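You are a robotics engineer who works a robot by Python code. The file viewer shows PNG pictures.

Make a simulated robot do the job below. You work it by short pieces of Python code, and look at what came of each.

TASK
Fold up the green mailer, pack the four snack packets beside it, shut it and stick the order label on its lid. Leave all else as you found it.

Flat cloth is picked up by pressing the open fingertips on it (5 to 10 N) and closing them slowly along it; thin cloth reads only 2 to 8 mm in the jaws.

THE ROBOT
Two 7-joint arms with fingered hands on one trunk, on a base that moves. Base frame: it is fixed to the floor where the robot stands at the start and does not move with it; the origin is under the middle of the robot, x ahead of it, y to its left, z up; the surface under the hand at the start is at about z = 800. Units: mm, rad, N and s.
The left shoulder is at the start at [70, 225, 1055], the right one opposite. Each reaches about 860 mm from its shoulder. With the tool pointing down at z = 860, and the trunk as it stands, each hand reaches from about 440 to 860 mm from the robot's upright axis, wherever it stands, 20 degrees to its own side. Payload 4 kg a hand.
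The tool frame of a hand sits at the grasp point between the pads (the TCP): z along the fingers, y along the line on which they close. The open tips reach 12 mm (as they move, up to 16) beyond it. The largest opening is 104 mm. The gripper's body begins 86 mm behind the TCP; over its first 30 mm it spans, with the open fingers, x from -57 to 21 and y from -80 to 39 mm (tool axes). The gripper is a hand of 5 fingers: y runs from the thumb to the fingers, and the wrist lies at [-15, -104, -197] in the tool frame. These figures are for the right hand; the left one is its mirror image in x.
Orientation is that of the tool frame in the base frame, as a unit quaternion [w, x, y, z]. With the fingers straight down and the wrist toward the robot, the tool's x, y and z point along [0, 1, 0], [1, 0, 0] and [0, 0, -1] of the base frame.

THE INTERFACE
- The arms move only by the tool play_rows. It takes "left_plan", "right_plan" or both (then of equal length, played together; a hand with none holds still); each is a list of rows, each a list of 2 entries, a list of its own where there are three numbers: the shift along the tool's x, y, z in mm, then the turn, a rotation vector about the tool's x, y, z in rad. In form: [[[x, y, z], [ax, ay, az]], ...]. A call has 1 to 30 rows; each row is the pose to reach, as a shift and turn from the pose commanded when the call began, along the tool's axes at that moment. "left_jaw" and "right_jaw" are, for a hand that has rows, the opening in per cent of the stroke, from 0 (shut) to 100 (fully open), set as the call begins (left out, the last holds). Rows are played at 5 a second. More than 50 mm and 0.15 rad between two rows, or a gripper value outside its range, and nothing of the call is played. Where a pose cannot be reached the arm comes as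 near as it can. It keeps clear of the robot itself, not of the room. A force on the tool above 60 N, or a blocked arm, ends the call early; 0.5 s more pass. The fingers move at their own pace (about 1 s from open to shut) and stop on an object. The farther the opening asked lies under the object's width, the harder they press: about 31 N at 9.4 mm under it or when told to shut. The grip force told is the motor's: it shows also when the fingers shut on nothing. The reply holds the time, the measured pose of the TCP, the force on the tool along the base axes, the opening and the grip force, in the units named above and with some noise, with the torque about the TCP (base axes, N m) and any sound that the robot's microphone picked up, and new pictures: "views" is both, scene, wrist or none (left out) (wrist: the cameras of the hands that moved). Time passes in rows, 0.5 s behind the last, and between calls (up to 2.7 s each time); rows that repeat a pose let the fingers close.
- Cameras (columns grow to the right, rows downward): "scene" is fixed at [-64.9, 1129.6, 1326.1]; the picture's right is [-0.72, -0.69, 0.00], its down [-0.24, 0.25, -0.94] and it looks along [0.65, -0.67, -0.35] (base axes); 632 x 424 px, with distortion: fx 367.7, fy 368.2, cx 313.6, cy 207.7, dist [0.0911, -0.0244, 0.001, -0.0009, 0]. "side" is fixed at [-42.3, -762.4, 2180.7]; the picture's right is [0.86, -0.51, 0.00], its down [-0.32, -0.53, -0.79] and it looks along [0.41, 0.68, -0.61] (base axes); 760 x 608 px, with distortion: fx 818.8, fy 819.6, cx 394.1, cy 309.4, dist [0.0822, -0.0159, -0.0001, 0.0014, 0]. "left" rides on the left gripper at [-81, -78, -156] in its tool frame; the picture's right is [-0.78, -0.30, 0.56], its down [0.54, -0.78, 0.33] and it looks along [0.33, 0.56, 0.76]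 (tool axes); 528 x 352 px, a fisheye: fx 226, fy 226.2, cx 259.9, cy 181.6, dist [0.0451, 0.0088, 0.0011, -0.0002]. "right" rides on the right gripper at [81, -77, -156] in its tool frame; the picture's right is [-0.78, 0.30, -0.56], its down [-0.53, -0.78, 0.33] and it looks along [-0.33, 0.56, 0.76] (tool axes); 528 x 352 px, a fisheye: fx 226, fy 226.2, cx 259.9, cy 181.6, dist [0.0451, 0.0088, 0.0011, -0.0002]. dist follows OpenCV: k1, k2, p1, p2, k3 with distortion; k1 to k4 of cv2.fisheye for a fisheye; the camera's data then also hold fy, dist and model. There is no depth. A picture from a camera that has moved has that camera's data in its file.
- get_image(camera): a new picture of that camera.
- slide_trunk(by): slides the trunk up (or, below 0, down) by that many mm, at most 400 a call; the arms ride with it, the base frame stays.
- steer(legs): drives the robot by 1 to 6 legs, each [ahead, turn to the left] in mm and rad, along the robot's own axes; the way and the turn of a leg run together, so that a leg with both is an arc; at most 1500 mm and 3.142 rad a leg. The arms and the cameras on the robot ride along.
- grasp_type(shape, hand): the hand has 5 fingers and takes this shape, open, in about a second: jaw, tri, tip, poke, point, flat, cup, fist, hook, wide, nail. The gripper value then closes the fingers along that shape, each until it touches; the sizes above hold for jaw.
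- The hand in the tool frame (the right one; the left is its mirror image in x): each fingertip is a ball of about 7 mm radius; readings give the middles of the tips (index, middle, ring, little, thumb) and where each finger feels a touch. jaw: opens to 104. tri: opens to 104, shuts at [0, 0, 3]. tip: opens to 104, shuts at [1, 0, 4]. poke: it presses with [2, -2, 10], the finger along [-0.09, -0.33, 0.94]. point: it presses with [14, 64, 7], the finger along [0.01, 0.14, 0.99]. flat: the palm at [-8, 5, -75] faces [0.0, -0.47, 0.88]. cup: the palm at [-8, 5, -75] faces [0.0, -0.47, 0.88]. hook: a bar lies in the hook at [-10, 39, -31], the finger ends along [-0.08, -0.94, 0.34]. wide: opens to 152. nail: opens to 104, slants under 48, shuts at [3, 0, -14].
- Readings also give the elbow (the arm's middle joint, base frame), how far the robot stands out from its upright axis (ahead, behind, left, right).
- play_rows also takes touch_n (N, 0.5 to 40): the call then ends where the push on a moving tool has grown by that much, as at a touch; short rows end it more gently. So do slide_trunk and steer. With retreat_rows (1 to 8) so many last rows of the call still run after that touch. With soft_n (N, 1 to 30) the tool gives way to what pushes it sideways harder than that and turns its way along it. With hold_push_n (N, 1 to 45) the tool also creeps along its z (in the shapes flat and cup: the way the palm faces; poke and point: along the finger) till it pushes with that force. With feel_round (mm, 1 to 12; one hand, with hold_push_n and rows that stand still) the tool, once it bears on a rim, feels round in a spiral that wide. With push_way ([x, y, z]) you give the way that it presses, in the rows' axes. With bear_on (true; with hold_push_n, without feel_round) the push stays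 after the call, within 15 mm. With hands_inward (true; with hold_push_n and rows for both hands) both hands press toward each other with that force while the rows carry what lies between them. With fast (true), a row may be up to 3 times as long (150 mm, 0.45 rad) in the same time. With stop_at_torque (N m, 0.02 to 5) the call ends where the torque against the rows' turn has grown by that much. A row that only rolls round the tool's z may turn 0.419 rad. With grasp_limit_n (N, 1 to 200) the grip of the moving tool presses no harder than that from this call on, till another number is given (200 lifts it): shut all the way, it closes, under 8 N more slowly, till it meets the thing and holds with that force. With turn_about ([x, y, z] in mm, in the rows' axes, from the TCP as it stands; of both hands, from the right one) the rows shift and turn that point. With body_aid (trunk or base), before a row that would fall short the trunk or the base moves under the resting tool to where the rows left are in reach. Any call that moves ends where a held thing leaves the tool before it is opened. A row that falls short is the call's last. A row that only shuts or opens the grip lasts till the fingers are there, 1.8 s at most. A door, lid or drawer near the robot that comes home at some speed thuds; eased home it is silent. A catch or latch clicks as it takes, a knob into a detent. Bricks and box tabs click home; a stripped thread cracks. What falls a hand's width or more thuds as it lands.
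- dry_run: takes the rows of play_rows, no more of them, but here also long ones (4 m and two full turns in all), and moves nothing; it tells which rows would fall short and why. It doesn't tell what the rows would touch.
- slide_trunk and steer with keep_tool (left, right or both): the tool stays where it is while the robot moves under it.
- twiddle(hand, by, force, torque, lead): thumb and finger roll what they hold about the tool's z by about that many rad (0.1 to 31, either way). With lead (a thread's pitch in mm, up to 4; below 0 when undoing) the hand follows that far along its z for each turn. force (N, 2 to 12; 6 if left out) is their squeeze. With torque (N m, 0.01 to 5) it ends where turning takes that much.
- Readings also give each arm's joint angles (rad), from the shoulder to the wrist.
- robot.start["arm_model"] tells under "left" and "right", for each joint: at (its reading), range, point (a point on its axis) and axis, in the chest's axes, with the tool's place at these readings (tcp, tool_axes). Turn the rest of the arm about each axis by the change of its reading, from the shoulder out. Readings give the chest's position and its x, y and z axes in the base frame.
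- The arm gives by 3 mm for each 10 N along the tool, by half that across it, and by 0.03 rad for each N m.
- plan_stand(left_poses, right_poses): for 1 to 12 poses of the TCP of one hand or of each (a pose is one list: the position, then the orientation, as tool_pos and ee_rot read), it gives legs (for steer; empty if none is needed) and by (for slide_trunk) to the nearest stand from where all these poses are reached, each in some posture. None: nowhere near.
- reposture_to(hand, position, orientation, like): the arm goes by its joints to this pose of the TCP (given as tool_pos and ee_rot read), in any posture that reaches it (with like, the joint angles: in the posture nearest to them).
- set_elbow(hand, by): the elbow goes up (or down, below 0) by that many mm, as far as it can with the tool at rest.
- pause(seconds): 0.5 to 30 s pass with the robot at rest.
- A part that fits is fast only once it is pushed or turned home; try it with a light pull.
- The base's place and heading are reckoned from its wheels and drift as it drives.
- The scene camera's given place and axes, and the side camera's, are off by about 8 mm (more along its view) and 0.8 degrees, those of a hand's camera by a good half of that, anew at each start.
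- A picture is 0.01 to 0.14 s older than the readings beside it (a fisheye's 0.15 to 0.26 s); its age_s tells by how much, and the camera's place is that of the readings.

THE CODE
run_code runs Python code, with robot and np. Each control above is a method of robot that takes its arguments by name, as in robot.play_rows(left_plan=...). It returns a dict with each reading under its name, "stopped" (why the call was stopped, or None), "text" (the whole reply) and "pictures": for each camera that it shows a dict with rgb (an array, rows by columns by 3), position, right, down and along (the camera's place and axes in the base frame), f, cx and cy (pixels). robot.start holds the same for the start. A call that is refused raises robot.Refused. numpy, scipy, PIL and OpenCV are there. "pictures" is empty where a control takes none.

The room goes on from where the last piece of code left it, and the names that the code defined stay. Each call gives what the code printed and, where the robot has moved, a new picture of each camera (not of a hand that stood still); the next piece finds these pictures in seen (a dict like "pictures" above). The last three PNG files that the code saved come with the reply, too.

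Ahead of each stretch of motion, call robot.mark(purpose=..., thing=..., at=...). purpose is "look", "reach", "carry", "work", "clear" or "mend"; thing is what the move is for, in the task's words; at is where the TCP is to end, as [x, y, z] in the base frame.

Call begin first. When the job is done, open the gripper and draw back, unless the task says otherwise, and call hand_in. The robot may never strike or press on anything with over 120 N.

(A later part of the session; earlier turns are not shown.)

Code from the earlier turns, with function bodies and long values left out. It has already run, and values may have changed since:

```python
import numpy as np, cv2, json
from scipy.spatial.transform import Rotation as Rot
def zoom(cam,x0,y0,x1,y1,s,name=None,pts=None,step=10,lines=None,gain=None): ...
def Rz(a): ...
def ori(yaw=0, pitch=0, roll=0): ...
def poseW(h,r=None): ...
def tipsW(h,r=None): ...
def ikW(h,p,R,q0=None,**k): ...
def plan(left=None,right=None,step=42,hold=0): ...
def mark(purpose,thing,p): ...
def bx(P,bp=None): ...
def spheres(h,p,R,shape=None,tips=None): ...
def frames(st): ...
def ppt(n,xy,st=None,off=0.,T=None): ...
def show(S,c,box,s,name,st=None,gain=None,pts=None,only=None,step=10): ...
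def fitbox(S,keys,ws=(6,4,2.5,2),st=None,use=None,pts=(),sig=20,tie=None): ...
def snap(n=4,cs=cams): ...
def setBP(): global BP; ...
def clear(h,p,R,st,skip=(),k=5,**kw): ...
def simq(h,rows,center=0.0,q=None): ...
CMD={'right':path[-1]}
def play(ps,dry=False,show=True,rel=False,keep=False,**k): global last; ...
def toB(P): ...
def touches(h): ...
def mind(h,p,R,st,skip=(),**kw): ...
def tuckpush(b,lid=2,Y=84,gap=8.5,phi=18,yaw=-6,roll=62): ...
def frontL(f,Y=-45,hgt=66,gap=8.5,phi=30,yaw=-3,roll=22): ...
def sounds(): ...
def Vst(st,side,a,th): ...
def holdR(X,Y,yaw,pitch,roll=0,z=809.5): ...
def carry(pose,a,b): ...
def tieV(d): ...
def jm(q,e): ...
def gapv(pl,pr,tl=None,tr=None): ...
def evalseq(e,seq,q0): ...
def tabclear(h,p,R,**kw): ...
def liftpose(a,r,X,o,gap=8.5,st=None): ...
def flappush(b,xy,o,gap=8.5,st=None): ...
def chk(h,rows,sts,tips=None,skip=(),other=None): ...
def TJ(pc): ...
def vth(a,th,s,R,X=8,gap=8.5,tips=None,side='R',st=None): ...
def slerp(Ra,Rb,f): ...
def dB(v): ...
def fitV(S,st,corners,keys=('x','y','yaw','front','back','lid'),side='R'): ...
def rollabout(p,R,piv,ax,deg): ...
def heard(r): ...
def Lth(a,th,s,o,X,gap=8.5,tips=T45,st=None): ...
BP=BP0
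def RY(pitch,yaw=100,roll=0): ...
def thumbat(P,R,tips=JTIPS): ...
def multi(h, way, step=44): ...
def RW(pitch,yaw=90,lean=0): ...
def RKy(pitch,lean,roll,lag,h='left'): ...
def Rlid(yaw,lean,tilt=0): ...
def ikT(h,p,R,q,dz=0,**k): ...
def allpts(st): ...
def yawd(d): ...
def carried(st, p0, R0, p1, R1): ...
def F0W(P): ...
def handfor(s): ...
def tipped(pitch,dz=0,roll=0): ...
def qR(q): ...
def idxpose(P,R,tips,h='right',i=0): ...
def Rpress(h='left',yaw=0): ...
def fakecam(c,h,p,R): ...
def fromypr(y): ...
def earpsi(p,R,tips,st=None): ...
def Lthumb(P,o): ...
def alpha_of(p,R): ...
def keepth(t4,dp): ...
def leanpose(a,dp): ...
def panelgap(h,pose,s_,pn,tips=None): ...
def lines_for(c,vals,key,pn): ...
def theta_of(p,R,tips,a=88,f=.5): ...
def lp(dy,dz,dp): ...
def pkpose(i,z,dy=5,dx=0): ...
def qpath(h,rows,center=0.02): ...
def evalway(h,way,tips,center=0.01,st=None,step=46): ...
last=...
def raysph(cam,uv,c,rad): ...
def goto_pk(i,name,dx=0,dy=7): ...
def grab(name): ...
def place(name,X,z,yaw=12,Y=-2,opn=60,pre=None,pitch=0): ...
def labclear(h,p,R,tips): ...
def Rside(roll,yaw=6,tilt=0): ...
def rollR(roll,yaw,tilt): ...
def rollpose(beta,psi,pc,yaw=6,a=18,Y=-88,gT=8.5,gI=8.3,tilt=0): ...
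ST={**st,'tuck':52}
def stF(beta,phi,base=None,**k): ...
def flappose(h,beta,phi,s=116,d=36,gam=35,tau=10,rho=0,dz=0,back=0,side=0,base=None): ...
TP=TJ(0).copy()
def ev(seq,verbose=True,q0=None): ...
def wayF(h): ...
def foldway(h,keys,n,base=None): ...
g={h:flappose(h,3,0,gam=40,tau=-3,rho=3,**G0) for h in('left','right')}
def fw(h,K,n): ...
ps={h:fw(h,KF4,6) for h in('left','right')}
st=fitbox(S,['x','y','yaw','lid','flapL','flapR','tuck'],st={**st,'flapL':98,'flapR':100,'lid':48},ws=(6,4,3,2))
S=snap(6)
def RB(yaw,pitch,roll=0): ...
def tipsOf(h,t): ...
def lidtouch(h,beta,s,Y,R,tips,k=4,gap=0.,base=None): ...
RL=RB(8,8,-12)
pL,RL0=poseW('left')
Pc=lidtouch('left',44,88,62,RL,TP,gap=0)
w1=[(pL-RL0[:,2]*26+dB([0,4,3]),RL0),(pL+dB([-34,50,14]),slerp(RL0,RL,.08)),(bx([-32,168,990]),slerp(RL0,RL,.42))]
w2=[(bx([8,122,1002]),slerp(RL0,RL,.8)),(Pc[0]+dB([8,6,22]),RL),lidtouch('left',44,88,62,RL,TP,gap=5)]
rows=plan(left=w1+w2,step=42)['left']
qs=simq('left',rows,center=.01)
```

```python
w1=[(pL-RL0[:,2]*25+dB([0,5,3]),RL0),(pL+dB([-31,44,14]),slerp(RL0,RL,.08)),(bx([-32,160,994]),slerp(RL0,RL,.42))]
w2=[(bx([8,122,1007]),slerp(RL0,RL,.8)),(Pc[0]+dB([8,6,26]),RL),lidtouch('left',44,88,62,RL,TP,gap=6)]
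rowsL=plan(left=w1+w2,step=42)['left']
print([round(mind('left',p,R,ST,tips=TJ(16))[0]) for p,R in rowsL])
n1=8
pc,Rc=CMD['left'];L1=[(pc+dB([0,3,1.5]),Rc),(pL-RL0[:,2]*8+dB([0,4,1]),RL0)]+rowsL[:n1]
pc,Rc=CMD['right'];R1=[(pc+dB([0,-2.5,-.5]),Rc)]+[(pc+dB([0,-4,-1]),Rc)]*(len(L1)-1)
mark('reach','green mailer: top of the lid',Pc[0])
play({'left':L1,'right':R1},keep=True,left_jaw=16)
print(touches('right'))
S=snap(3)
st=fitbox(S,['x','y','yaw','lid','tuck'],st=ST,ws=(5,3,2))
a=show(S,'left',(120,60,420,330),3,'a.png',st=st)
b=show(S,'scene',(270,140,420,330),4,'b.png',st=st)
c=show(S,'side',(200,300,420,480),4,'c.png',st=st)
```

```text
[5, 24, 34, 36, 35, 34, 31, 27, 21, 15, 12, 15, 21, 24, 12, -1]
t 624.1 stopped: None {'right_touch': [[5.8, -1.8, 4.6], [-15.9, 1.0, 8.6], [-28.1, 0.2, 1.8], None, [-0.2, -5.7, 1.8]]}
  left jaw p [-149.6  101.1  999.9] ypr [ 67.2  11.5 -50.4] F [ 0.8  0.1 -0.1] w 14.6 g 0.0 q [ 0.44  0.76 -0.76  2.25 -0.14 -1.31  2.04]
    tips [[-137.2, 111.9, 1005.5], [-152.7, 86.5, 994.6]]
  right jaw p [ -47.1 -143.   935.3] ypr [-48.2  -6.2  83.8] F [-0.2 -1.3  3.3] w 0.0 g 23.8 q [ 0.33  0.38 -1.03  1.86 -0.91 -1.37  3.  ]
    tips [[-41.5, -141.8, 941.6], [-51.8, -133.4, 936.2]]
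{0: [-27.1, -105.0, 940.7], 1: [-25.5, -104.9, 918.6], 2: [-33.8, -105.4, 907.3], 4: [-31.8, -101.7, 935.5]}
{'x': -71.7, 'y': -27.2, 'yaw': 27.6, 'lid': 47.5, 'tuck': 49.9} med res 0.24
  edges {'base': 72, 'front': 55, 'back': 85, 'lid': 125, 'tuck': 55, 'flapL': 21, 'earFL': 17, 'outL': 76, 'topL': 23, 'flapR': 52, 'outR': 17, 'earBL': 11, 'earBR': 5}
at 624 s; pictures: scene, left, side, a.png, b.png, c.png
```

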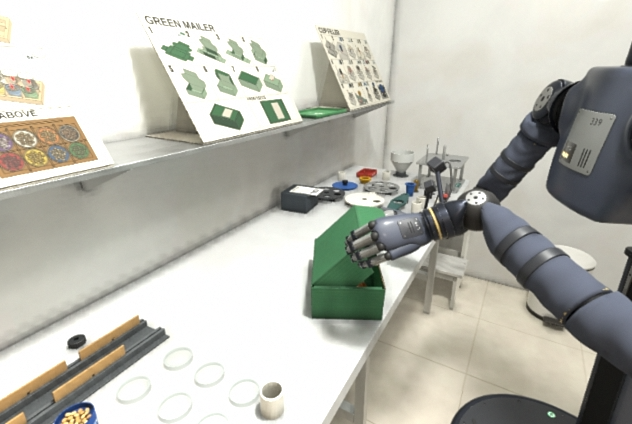

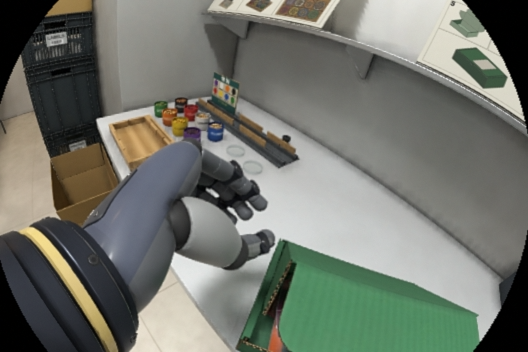

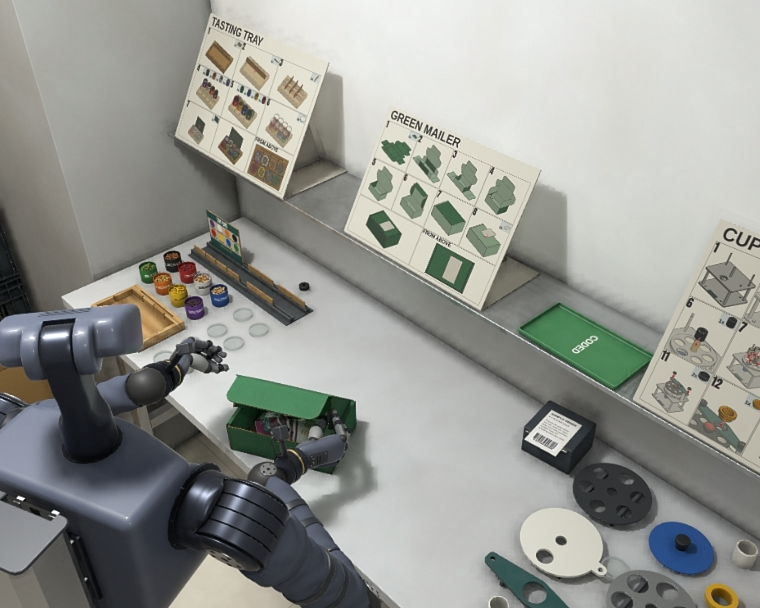

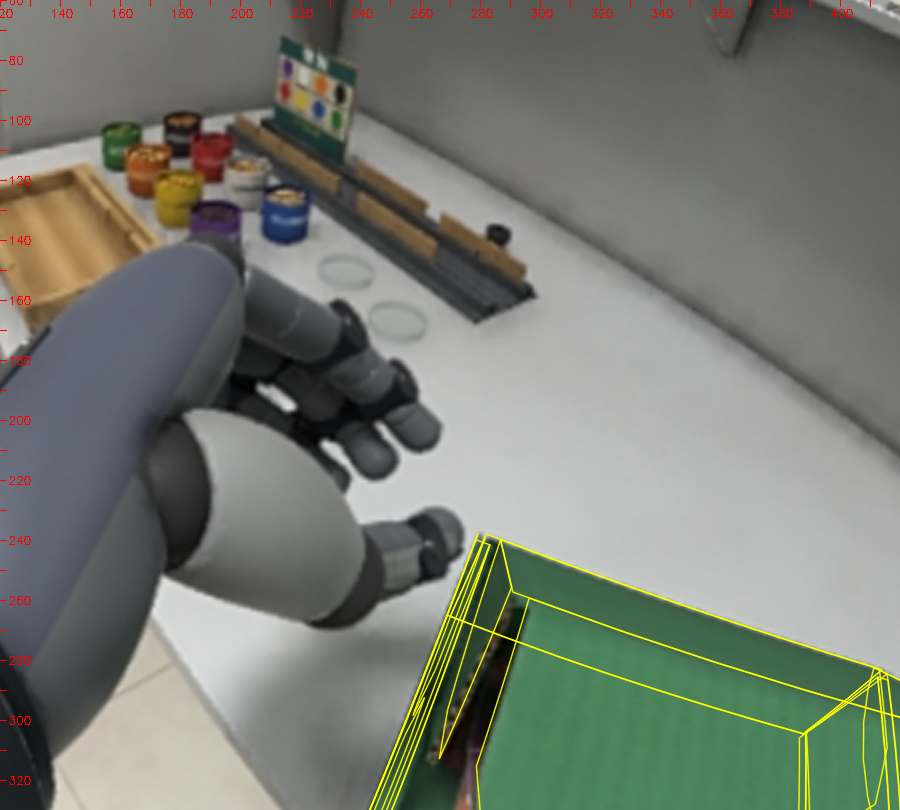

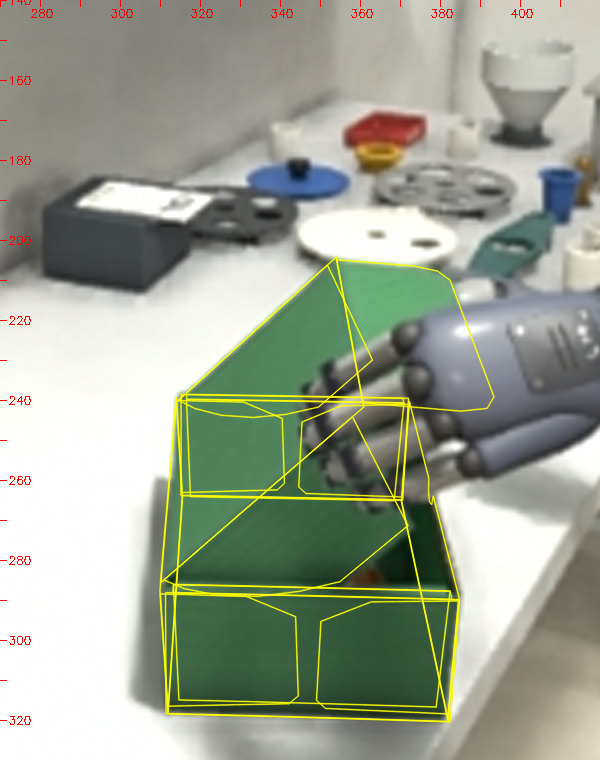

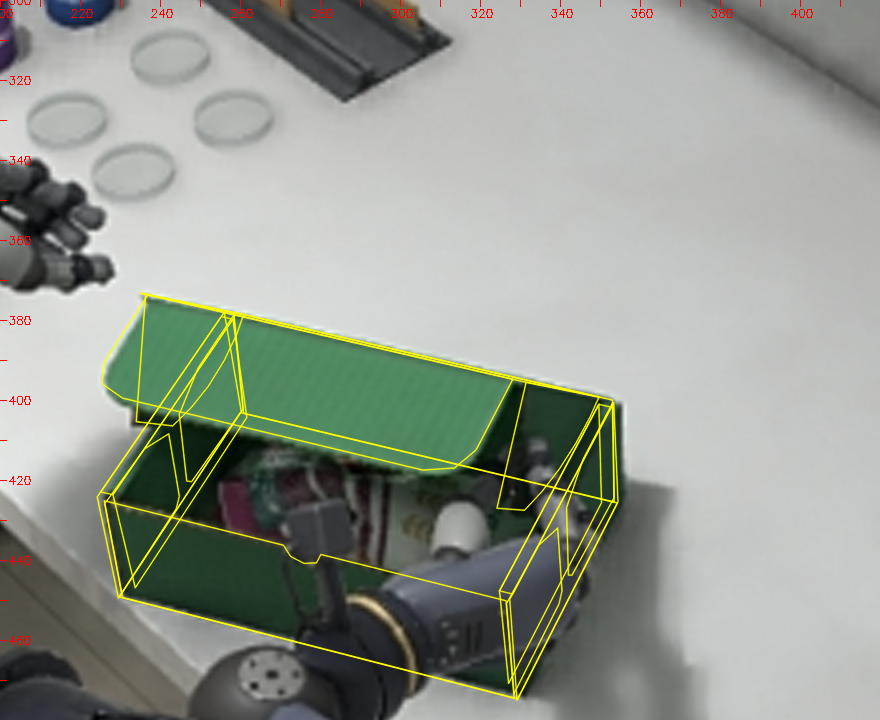

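```python
st=fitbox(S,['x','y','yaw','lid','tuck','roll','pitch'],st=st,ws=(3,2))
ST.update({k:float(st[k]) for k in('x','y','yaw','lid')});setBP()
def armsph(h,p,R,tips,q0=None):
    n,P,r=spheres(h,p,R,tips=tips);q,e,m,pts=ikW(h,p,R,q0,it=60,center=.01)
    w=p+R@tipsOf(h,[-15,-104,-197]);el=pts[3]
    F=np.array([w*(1-a)+el*a for a in np.linspace(0,1,9)]);c=p+R@tipsOf(h,[85,-80,-165]);b=p+R@tipsOf(h,[10,-75,-150])
    C=np.array([c*(1-a)+b*a for a in(.3,.6)])
    r=np.where(np.array(n)=='wrist',r-7,r)
    return n+['fore']*9+['stalk']*2,np.vstack([P,F,C]),np.r_[r,np.linspace(40,50,9),10,10],q,e
def gap2(PL,PR,tl=TP,tr=TP,qL=None,qR=None):
    n1,P1,r1,q1,e1=armsph('left',*PL,tl,qL);n2,P2,r2,q2,e2=armsph('right',*PR,tr,qR)
    D=np.linalg.norm(P1[:,None]-P2[None],axis=2)-r1[:,None]-r2[None];i,j=np.unravel_index(D.argmin(),D.shape)
    return round(D.min()),n1[i],n2[j],q1.round(2),q2.round(2)
TS=TJ(0)
def tuckpush(beta,psi,r,pitch,Y=0,gap=0,yaw=0,base=None,roll=0):
    s=stF(beta,92,base,tuck=psi);R=RB(yaw,pitch,roll)
    return (ppt('tuck',(307+r,Y),s,off=-(7.8+gap))-R@TS[0],R),s
qR0=[0.9,0.6,-1.1,2.0,0.3,-1.3,1.3];qL0=[0.94,0.49,-1.04,1.76,0.37,-1.39,1.28]
for RLc in [(8,8,-12),(0,0,-30),(-15,0,-25),(-25,0,-20),(-40,0,-12),(10,0,-40)]:
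    R=RB(*RLc)
    for b,psi,r,pi in((57,51,50,10),(58,106,46,35)):
        PLc=lidtouch('left',b,88,35,R,TS);PR,s=tuckpush(b,psi,r,pi)
        print(RLc,psi,gap2(PLc,PR,TS,TS,qL0,qR0),clear('left',*PLc,s,tips=TS,k=4))
print(clear('right',*tuckpush(57,51,50,10)[0],tuckpush(57,51,50,10)[1],tips=TS),'|',clear('right',*PR,s,tips=TS))
```

```text
{'x': -71.5, 'y': -27.3, 'yaw': 27.4, 'lid': 47.0, 'tuck': 51.4, 'roll': -0.2, 'pitch': 0.6} med res 0.20
  edges {'base': 72, 'front': 55, 'back': 84, 'lid': 124, 'tuck': 54, 'flapL': 20, 'earFL': 17, 'outL': 73, 'topL': 23, 'flapR': 52, 'outR': 16, 'earBL': 13, 'earBR': 4}
(8, 8, -12) 51 (16, 'cam', 'palm', array([ 0.91,  0.45, -1.09,  1.81,  0.29, -1.47,  1.39]), array([ 0.98,  0.36, -1.31,  2.11,  0.27, -1.71,  1.3 ])) thtip/lid 0 tip2/lid 6 tip1/lid 6 th/lid 10
(8, 8, -12) 106 (51, 'wrist', 'f0', array([ 0.9 ,  0.45, -1.1 ,  1.81,  0.28, -1.47,  1.39]), array([ 0.69,  0.4 , -1.39,  2.03, -0.47, -1.44,  1.36])) thtip/lid -0 tip2/lid 6 tip1/lid 6 tip0/lid 10
(0, 0, -30) 51 (53, 'cam', 'palm', array([ 0.81,  0.58, -0.93,  1.78,  0.62, -1.09,  1.26]), array([ 0.98,  0.36, -1.31,  2.11,  0.27, -1.71,  1.3 ])) tip2/lid -0 thtip/lid 0 tip1/lid 3 tip3/lid 3
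(0, 0, -30) 106 (71, 'thtip', 'f0', array([ 0.8 ,  0.58, -0.93,  1.78,  0.62, -1.09,  1.26]), array([ 0.69,  0.4 , -1.39,  2.03, -0.47, -1.44,  1.36])) tip2/lid -1 thtip/lid -0 tip1/lid 3 tip3/lid 3
(-15, 0, -25) 51 (55, 'cam', 'palm', array([ 0.9 ,  0.59, -0.99,  1.68,  0.87, -1.03,  0.9 ]), array([ 0.98,  0.36, -1.31,  2.11,  0.27, -1.71,  1.3 ])) thtip/lid 0 tip1/lid 5 tip2/lid 5 tip0/lid 8
(-15, 0, -25) 106 (72, 'thtip', 'f0', array([ 0.9 ,  0.59, -0.99,  1.69,  0.87, -1.03,  0.91]), array([ 0.69,  0.4 , -1.39,  2.03, -0.47, -1.44,  1.36])) thtip/lid -0 tip1/lid 4 tip2/lid 4 tip0/lid 8
(-25, 0, -20) 51 (51, 'cam', 'palm', array([ 0.97,  0.58, -1.04,  1.62,  0.99, -1.03,  0.68]), array([ 0.98,  0.36, -1.31,  2.11,  0.27, -1.71,  1.3 ])) thtip/lid 0 tip1/lid 6 tip0/lid 7 tip2/lid 9
(-25, 0, -20) 106 (72, 'thtip', 'f0', array([ 0.97,  0.58, -1.04,  1.63,  0.99, -1.03,  0.68]), array([ 0.69,  0.4 , -1.39,  2.03, -0.47, -1.44,  1.36])) thtip/lid -0 tip1/lid 6 tip0/lid 7 tip2/lid 8
(-40, 0, -12) 51 (43, 'cam', 'palm', array([ 1.06,  0.55, -1.11,  1.56,  1.12, -1.05,  0.35]), array([ 0.98,  0.36, -1.31,  2.11,  0.27, -1.71,  1.3 ])) thtip/lid 0 tip0/lid 4 tip1/lid 7 tip2/lid 14
(-40, 0, -12) 106 (72, 'thtip', 'f0', array([ 1.05,  0.55, -1.11,  1.56,  1.12, -1.05,  0.35]), array([ 0.69,  0.4 , -1.39,  2.03, -0.47, -1.44,  1.36])) thtip/lid -0 tip0/lid 4 tip1/lid 7 tip2/lid 13
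(10, 0, -40) 51 (59, 'cam', 'palm', array([ 0.68,  0.59, -0.86,  1.85,  0.45, -1.02,  1.5 ]), array([ 0.98,  0.36, -1.31,  2.11,  0.27, -1.71,  1.3 ])) tip3/lid -7 tip2/lid -6 thtip/lid 0 tip1/lid 1
(10, 0, -40) 106 (70, 'th', 'f0', array([ 0.67,  0.59, -0.87,  1.85,  0.45, -1.02,  1.51]), array([ 0.69,  0.4 , -1.39,  2.03, -0.47, -1.44,  1.36])) tip3/lid -8 tip2/lid -6 thtip/lid -0 tip1/lid 0
tip0/tuck -0 tip1/tuck -0 thtip/tuck 3 tip2/tuck 4 f0/tuck 14 | tip0/tuck -0 tip1/tuck -0 tip2/tuck 2 f2/tuck 6 f0/tuck 6
at 624 s; pictures: none, as the robot has not moved
```

```python
RL=RB(-5,0,-26)
pL,RL1=poseW('left');print(toB(pL))
Pc=lidtouch('left',44.3,88,35,RL,TS,gap=0.5)
w2=[(bx([22,112,1008]),slerp(RL1,RL,.6)),(Pc[0]+dB([12,14,26]),slerp(RL1,RL,.97)),Pc]
ps=plan(left=w2,step=36,hold=1);rows=ps['left'];qs=simq('left',rows,center=.01)
for (p,R),(q,e,pts) in zip(rows,qs): print(toB(p).round(0),q.round(2),round(e,1),clear('left',p,R,ST,tips=TJ(6),k=3),'hands %.0f'%gapv((p,R),poseW('right'),TJ(6),TP))
```

```text
[-10.3 149.9 999.9]
[  -8.  149. 1002.] [ 0.46  0.78 -0.75  2.25 -0.07 -1.29  1.99] 0.0 thtip/lid 24 thtip/flapL 26 thtip/tuck 29 hands 206
[  -4.  145. 1005.] [ 0.51  0.8  -0.75  2.23  0.04 -1.25  1.91] 0.0 thtip/lid 24 thtip/flapL 25 thtip/tuck 28 hands 211
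[   2.  138. 1007.] [ 0.57  0.81 -0.75  2.19  0.17 -1.21  1.81] 0.0 thtip/lid 22 thtip/flapL 23 thtip/tuck 26 hands 215
[   8.  130. 1008.] [ 0.64  0.81 -0.77  2.15  0.3  -1.18  1.71] 0.0 thtip/lid 22 thtip/flapL 23 thtip/tuck 25 hands 217
[  15.  121. 1008.] [ 0.71  0.8  -0.8   2.09  0.42 -1.16  1.59] 0.0 thtip/lid 24 thtip/flapL 24 thtip/tuck 27 hands 219
[  23.  111. 1008.] [ 0.78  0.78 -0.83  2.02  0.53 -1.15  1.48] 0.0 thtip/lid 29 thtip/flapL 29 thtip/tuck 31 hands 214
[  33.   96. 1004.] [ 0.85  0.74 -0.86  1.93  0.64 -1.14  1.35] 0.0 thtip/lid 33 thtip/flapL 37 thtip/tuck 38 hands 202
[ 43.  77. 996.] [ 0.91  0.68 -0.9   1.82  0.72 -1.13  1.23] 0.0 thtip/lid 35 th/lid 41 th/tuck 44 hands 186
[ 48.  54. 981.] [ 0.96  0.61 -0.95  1.72  0.78 -1.12  1.13] 0.0 thtip/lid 28 th/lid 36 tip2/lid 39 hands 164
[ 40.  41. 962.] [ 0.94  0.58 -0.98  1.71  0.76 -1.11  1.12] 0.0 thtip/lid 9 th/lid 18 tip2/lid 20 hands 145
[ 34.  36. 951.] [ 0.92  0.57 -0.99  1.71  0.74 -1.1   1.13] 0.0 thtip/lid -2 th/lid 6 tip2/lid 9 hands 137
[ 34.  36. 951.] [ 0.92  0.57 -0.99  1.71  0.74 -1.1   1.13] 0.0 thtip/lid -2 th/lid 6 tip2/lid 9 hands 137
at 624 s; pictures: none, as the robot has not moved
```

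```python
mark('reach','green mailer: top of the lid',Pc[0])
play(ps,rel=True,left_jaw=0)
print(touches('left'),touches('right'),last['left_fingertips'],last['right_contact_force'])
S=snap(3)
st=fitbox(S,['x','y','yaw','lid','tuck'],st=ST,ws=(4,3,2))
T=frames(st);print(((tipsW('left')-T['lid'][1])@T['lid'][0]-[155.5,0,0]).round(1))
b=show(S,'scene',(270,140,420,330),4,'b.png',st=st)
c=show(S,'side',(200,300,420,480),4,'c.png',st=st)
```

```text
t 626.7 stopped: None {'right_touch': [[6.5, -1.2, 5.3], [-11.0, 0.3, 4.9], [-27.9, -0.1, 0.6], None, [0.7, -6.1, 2.0]]}
  left jaw p [-55.2  20.5 950. ] ypr [ 22.6   0.1 -25.9] F [ 0.1 -0.4 -0.7] w 0.1 g 23.6 q [ 0.92  0.57 -1.    1.7   0.73 -1.09  1.13]
    tips [[-48.4, 15.3, 949.6], [-54.9, 21.1, 948.9]]
{} {0: [-25.8, -111.9, 941.0], 1: [-28.1, -112.1, 923.6], 2: [-34.5, -111.5, 907.4], 4: [-30.9, -107.5, 936.1]} [[-6.5, 4.3, 3.6], [10.3, 3.9, 2.8], [27.7, 2.9, 1.4], [42.7, 5.1, -12.9], [0.9, 0.5, 0.8]] [0.5, -0.2, 2.0]
{'x': -70.9, 'y': -28.8, 'yaw': 27.5, 'lid': 48.4, 'tuck': 49.4} med res 0.37
  edges {'base': 54, 'front': 66, 'back': 59, 'lid': 82, 'tuck': 68, 'flapL': 29, 'earFL': 17, 'outL': 50, 'topL': 6, 'flapR': 18, 'earBR': 10, 'outR': 13, 'earBL': 9, 'earFR': 2}
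[[ 79.   28.8 -20.9]
 [ 73.7  44.2 -16.8]
 [ 68.9  60.5 -12.6]
 [ 70.6  80.  -19.8]
 [ 80.7  36.9 -18.2]]
at 627 s; pictures: scene, left, side, b.png, c.png
```

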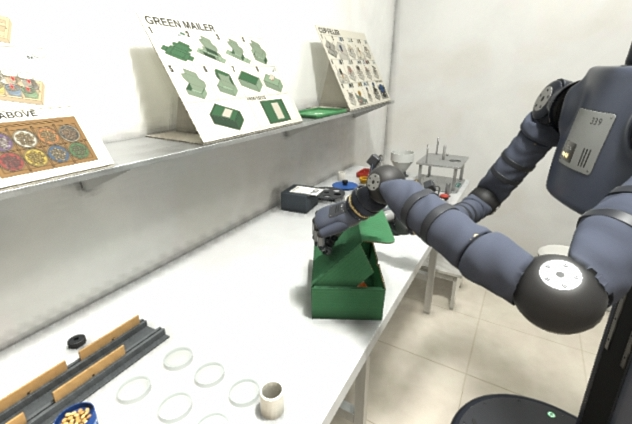

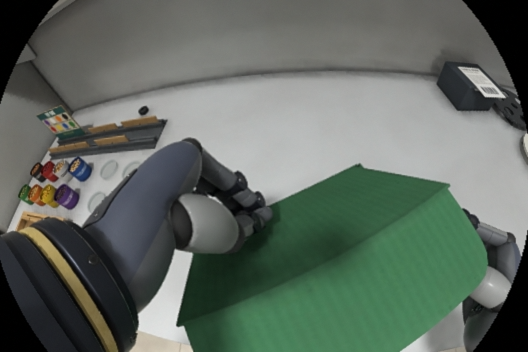

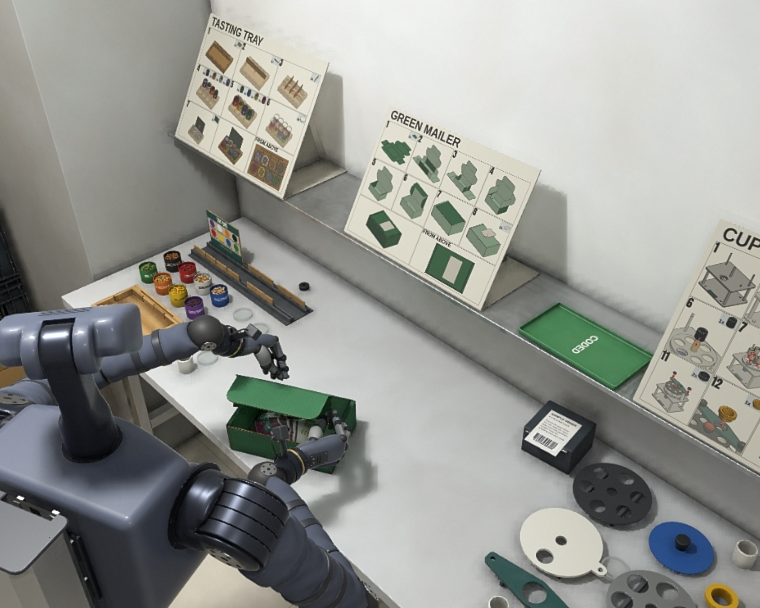

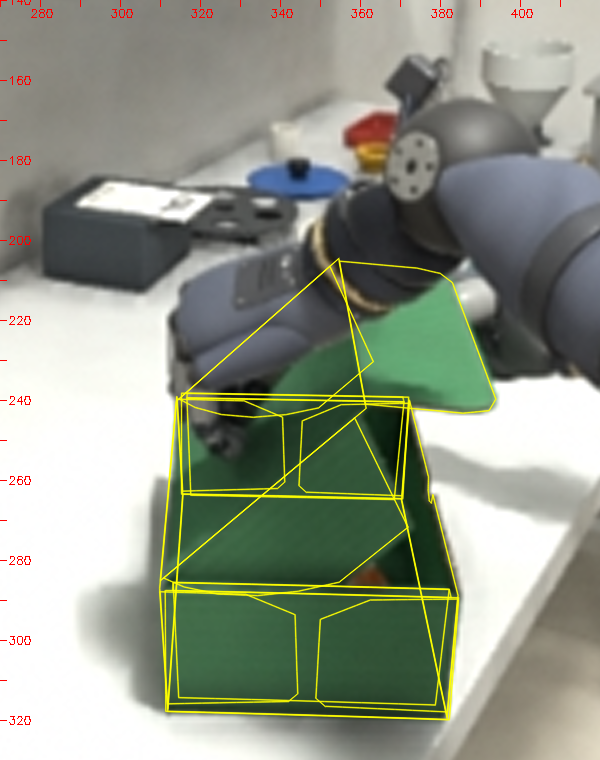

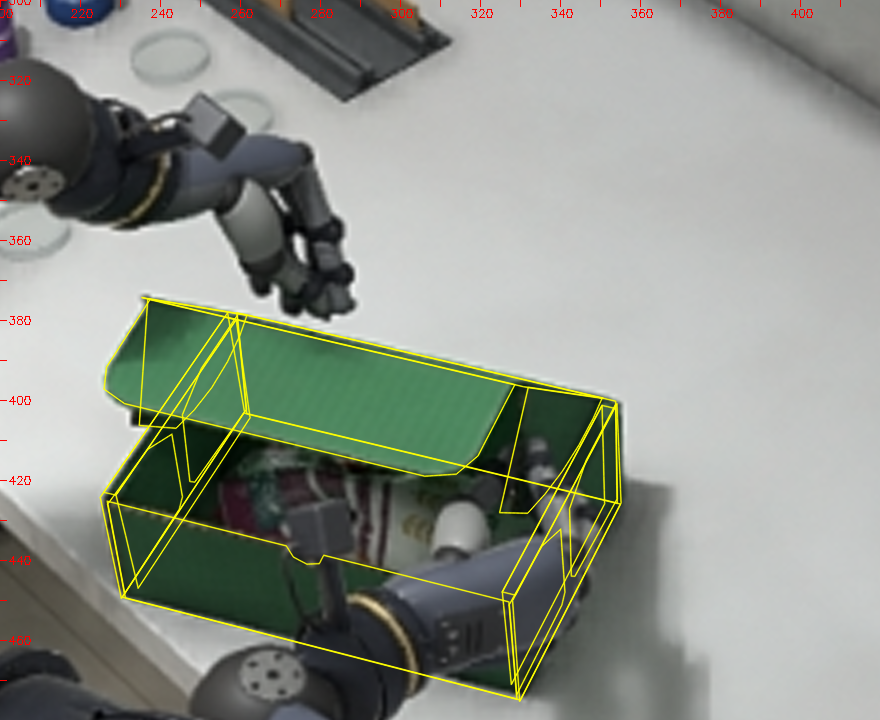

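```python
ST.update(x=-71.3,y=-28.0,yaw=27.5,lid=47.7,tuck=51);setBP()
TS=tipsOf('left',last['left_fingertips'])
def lidtouch2(h,beta,s,Y,R,tips,gap=0.,base=None):
    stt=stF(beta,92,base);Rl,tl=frames(stt)['lid'];t=tipsOf(h,tips)@R.T;n=t@Rl[:,2]
    return ppt('lid',(155.5+s,Y),stt,off=-(7.8+gap)-(n.max()-n[1]))-t[1],R
RL=RB(-5,0,-19)
pR,RR0=poseW('right')
PT0,sT0=tuckpush(57,51,54,25,Y=12,gap=3)
RT=PT0[1]
w1=[(pR-RR0[:,2]*25+dB([0,-5,3]),RR0),(pR+dB([-36,-42,14]),slerp(RR0,RT,.1)),(bx([-92,-148,985]),slerp(RR0,RT,.42))]
w2=[(bx([-104,-80,992]),slerp(RR0,RT,.78)),(PT0[0]+dB([-6,-14,20]),slerp(RR0,RT,.98)),PT0]
rowsR=plan(right=w1+w2,step=42)['right'];N=len(rowsR);print(N)
bs=np.interp(np.arange(N),[0,2,9,N],[45,45,57,57])
rowsL=[lidtouch2('left',b,84-(b-45)*.15,30,RL,TS) for b in bs]
qs=simq('right',rowsR,center=.01)
for (p,R),(q,e,pts),b,L in zip(rowsR,qs,bs,rowsL): print(toB(p).round(0),round(b),q.round(2),round(e,1),clear('right',p,R,stF(b,92),tips=TJ(16),k=2),gap2(L,(p,R),TS,TJ(16),None,q)[:3])
print(clear('left',*rowsL[0],stF(45,92),tips=TS),clear('left',*rowsL[-1],stF(57,92),tips=TS),toB(rowsL[0][0]),toB(poseW('left')[0]))
```

```text
17
[ -50. -120.  939.] 45 [ 0.25  0.4  -0.98  1.93 -0.94 -1.34  2.97] 0.0 thtip/flapR 5 tip3/topR 16 (129, 'tip0', 'thtip')
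[ -64. -144.  945.] 45 [ 0.2   0.49 -0.93  2.02 -0.91 -1.31  2.9 ] 0.0 thtip/flapR 24 th/tuck 31 (156, 'tip0', 'thtip')
[ -68. -155.  950.] 45 [ 0.19  0.56 -0.9   2.08 -0.86 -1.26  2.78] 0.0 thtip/flapR 36 thtip/tuck 37 (168, 'tip0', 'thtip')
[ -71. -156.  958.] 47 [ 0.2   0.6  -0.89  2.13 -0.8  -1.24  2.64] 0.0 thtip/tuck 31 th/tuck 33 (171, 'tip0', 'thtip')
[ -76. -155.  968.] 48 [ 0.21  0.64 -0.89  2.19 -0.74 -1.24  2.5 ] 0.0 thtip/tuck 27 th/tuck 31 (166, 'cam', 'cam')
[ -83. -152.  977.] 50 [ 0.23  0.68 -0.89  2.25 -0.68 -1.25  2.36] 0.0 thtip/tuck 25 th/tuck 34 (163, 'cam', 'cam')
[ -89. -149.  983.] 52 [ 0.26  0.71 -0.89  2.3  -0.61 -1.26  2.22] 0.0 thtip/tuck 27 th/tuck 39 (160, 'cam', 'cam')
[ -95. -146.  986.] 54 [ 0.29  0.74 -0.91  2.33 -0.54 -1.27  2.09] 0.0 thtip/tuck 30 th/tuck 44 (157, 'cam', 'cam')
[ -98. -137.  988.] 55 [ 0.34  0.74 -0.93  2.35 -0.48 -1.29  1.96] 0.0 thtip/tuck 30 th/tuck 46 (151, 'cam', 'cam')
[-100. -124.  990.] 57 [ 0.39  0.72 -0.96  2.37 -0.42 -1.33  1.82] 0.0 thtip/tuck 31 tip0/tuck 43 (143, 'cam', 'cam')
[-101. -109.  991.] 57 [ 0.45  0.68 -1.    2.37 -0.36 -1.38  1.68] 0.0 thtip/tuck 31 tip1/tuck 37 (125, 'cam', 'f0')
[-103.  -92.  992.] 57 [ 0.51  0.63 -1.03  2.37 -0.31 -1.45  1.54] 0.0 thtip/tuck 32 tip1/tuck 35 (103, 'cam', 'f0')
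[-105.  -73.  992.] 57 [ 0.57  0.57 -1.07  2.35 -0.27 -1.52  1.42] 0.0 thtip/tuck 33 tip2/tuck 36 (82, 'cam', 'f0')
[-110.  -52.  989.] 57 [ 0.62  0.49 -1.12  2.33 -0.24 -1.59  1.3 ] 0.0 thtip/tuck 33 tip1/tuck 36 (62, 'cam', 'f0')
[-114.  -25.  983.] 57 [ 0.67  0.4  -1.18  2.29 -0.23 -1.66  1.2 ] 0.0 thtip/tuck 29 tip1/tuck 32 (48, 'cam', 'f0')
[-109.   -3.  970.] 57 [ 0.69  0.33 -1.22  2.21 -0.23 -1.67  1.14] 0.0 thtip/tuck 15 tip0/tuck 18 (45, 'cam', 'palm')
[-105.    6.  957.] 57 [ 0.68  0.31 -1.23  2.16 -0.25 -1.64  1.14] 0.0 thtip/tuck 2 tip0/tuck 4 (52, 'cam', 'palm')
tip2/lid 0 tip1/lid 3 thtip/lid 3 tip0/lid 5 tip3/lid 9 tip2/lid -0 tip1/lid 3 thtip/lid 5 tip0/lid 7 tip3/lid 9 [ 25.09  21.55 952.03] [ 36.67  35.56 950.  ]
at 627 s; pictures: none, as the robot has not moved
```

```python
pc,Rc=CMD['right'];R1=[(pc+dB([0,-1,1]),Rc),(pR-RR0[:,2]*8+dB([0,-3,1]),RR0)]+rowsR[:9]
bs=np.interp(np.arange(len(R1)),[0,1,3,4,9,10],[44.3,45,45.3,46.5,56,57])
L1=[lidtouch2('left',b,83-(b-45)*.22,32,RL,TS) for b in bs]
# left rows from its measured pose, right rows from its commanded one
CMD['left']=poseW('left')
print([round(mind('right',p,R,stF(b,92),tips=TJ(16))[0]) for (p,R),b in zip(R1,bs)])
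mark('work','green mailer: lid',L1[-1][0])
play({'left':L1,'right':R1},keep=True,right_jaw=16)
print(touches('left'))
S=snap(3)
st=fitbox(S,['x','y','yaw','lid','tuck'],st={**ST,'lid':60,'flapR':92},ws=(6,4,3,2))
a=show(S,'right',(110,60,410,330),3,'a.png',st=st)
b=show(S,'scene',(270,140,420,330),4,'b.png',st=st)
c=show(S,'side',(200,320,420,500),4,'c.png',st=st)
```

```text
[3, 0, 5, 24, 34, 29, 26, 26, 30, 33, 33]
t 630.0 stopped: None {'left_touch': [None, None, [31.5, -0.1, 7.5], None, None]}
  left jaw p [-68.3  -1.9 940. ] ypr [ 22.2  -0.2 -18.9] F [1.  1.5 3.3] w 0.1 g 4.6 q [ 0.95  0.52 -1.06  1.75  0.64 -1.23  1.18]
    tips [[-60.7, -7.0, 937.0], [-70.4, -3.0, 937.1]]
  right jaw p [ -94.7 -192.7  989.7] ypr [-16.2  24.6  46.9] F [0.7 0.1 0.1] w 15.7 g 0.1 q [ 0.35  0.74 -0.94  2.36 -0.48 -1.31  1.96]
    tips [[-80.3, -190.8, 997.1], [-106.2, -186.8, 981.3]]
{2: [17.1, 49.1, 922.7]}
{'x': -78.5, 'y': -36.0, 'yaw': 25.6, 'lid': 55.3, 'tuck': 47.7} med res 0.40
  edges {'base': 40, 'front': 54, 'back': 62, 'lid': 111, 'tuck': 87, 'flapL': 30, 'earFL': 21, 'outL': 56, 'topL': 7, 'flapR': 21, 'earBR': 6, 'outR': 22, 'earBL': 7, 'topR': 17}
at 630 s; pictures: scene, right, left, side, a.png, b.png, c.png
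```

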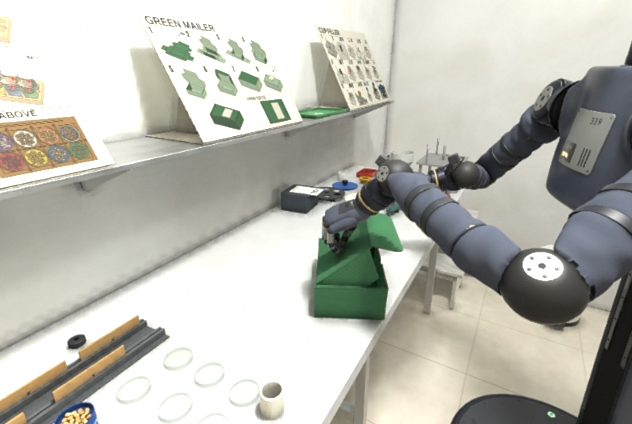

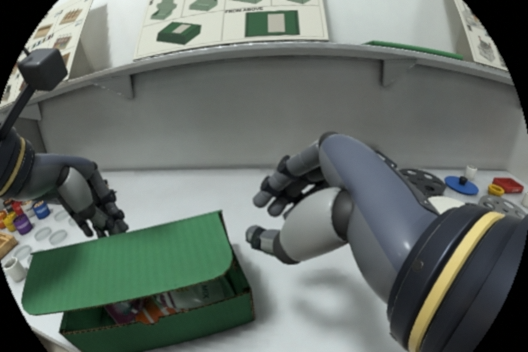

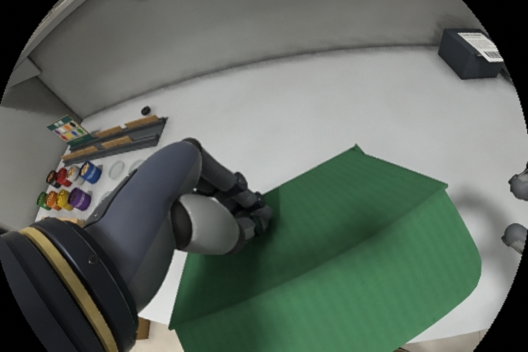

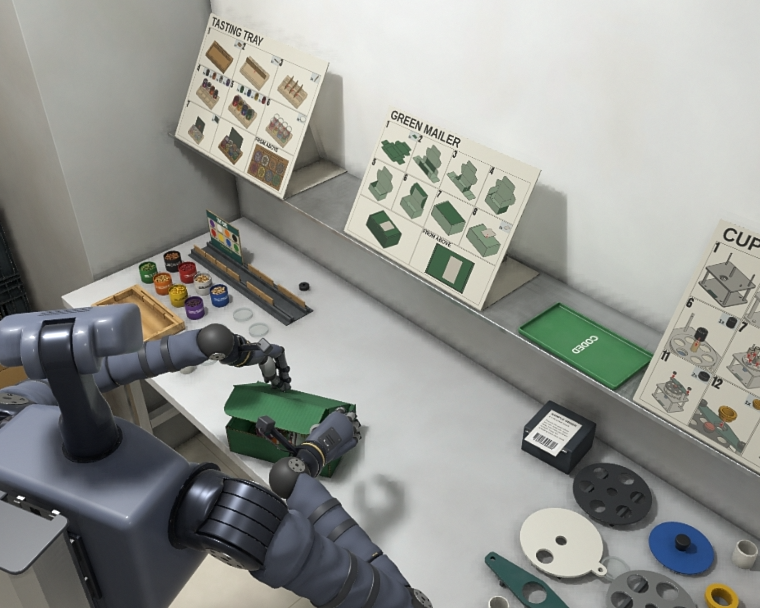

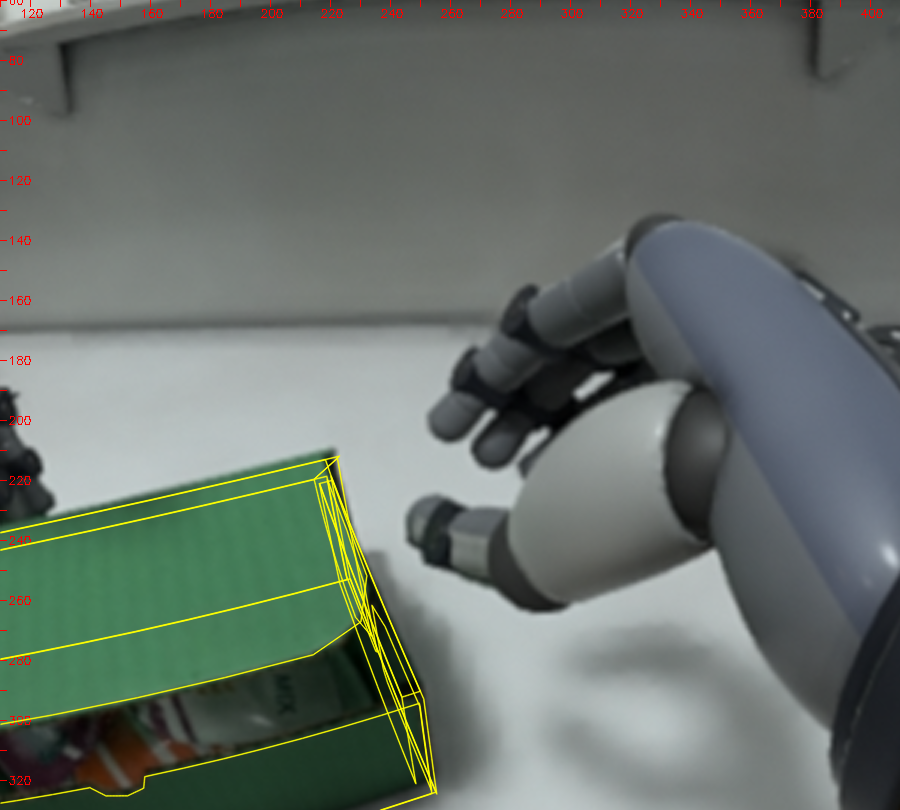

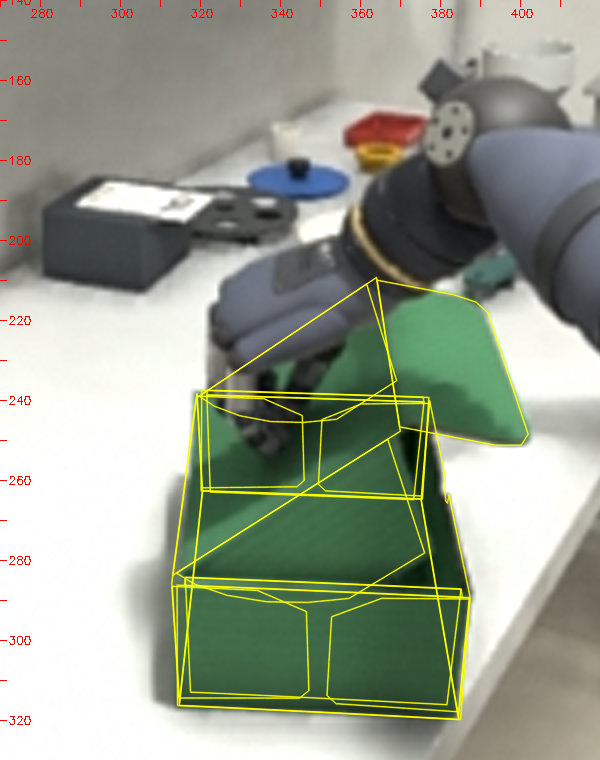

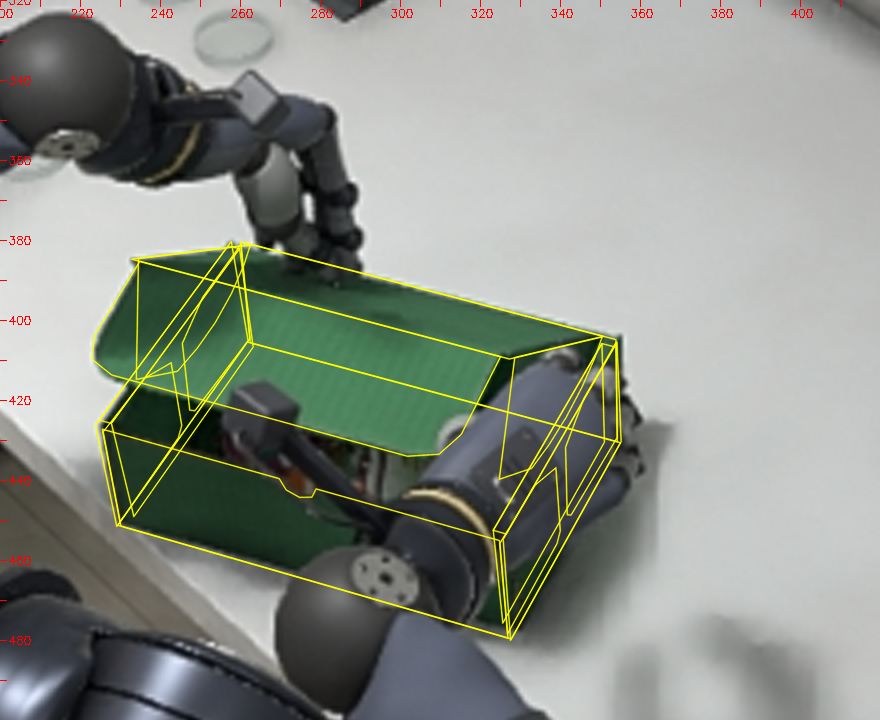

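```python
S=snap(6)
st=fitbox(S,['x','y','yaw','lid','tuck','pitch','roll','z'],st=st,ws=(4,3,2))
T=frames(st);print(((tipsW('left')-T['lid'][1])@T['lid'][0]-[155.5,0,0]).round(1))
st_b=fitbox(S,['x','y','yaw','lid','tuck','pitch'],st={**st,'z':801.3,'roll':0},ws=(3,2),use=['side','scene'])
b=show(S,'scene',(290,190,420,330),6,'b.png',st=st_b)
c=show(S,'side',(210,365,380,490),5,'c.png',st=st_b)
print(last['left_contact_force'],[k for k in last if 'left' in k])
```

```text
{'x': -77.5, 'y': -36.9, 'yaw': 25.8, 'lid': 54.2, 'tuck': 48.1, 'pitch': 0.5, 'roll': -0.5, 'z': 800.5} med res 0.35
  edges {'base': 42, 'front': 55, 'back': 63, 'lid': 112, 'tuck': 93, 'flapL': 29, 'earFL': 21, 'outL': 54, 'topL': 6, 'flapR': 15, 'earFR': 3, 'earBR': 6, 'outR': 27, 'earBL': 7, 'topR': 18}
[[ 77.6  18.5 -12.6]
 [ 74.2  35.1  -9.7]
 [ 74.5  51.7  -7.3]
 [ 76.1  70.6 -16. ]
 [ 83.2  26.3  -8.5]]
{'x': -78.5, 'y': -34.7, 'yaw': 25.8, 'lid': 56.2, 'tuck': 46.2, 'pitch': -0.3} med res 0.35
  edges {'base': 41, 'front': 52, 'back': 48, 'lid': 55, 'tuck': 41, 'flapL': 18, 'earFL': 18, 'outL': 49, 'topL': 4, 'flapR': 3, 'earBR': 7, 'outR': 3, 'earBL': 7}
[0.6, 1.7, 3.3] ['left_tool_pos', 'left_ee_rot', 'left_contact_force', 'left_moment', 'left_width', 'left_gripper_force', 'left_shape', 'left_fingertips', 'left_touch', 'left_joint angles', 'left_elbow', "left joints allow a turn about the tool's z of", 'trunk travel left (down, up)']
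at 630 s; pictures: b.png, c.png
```

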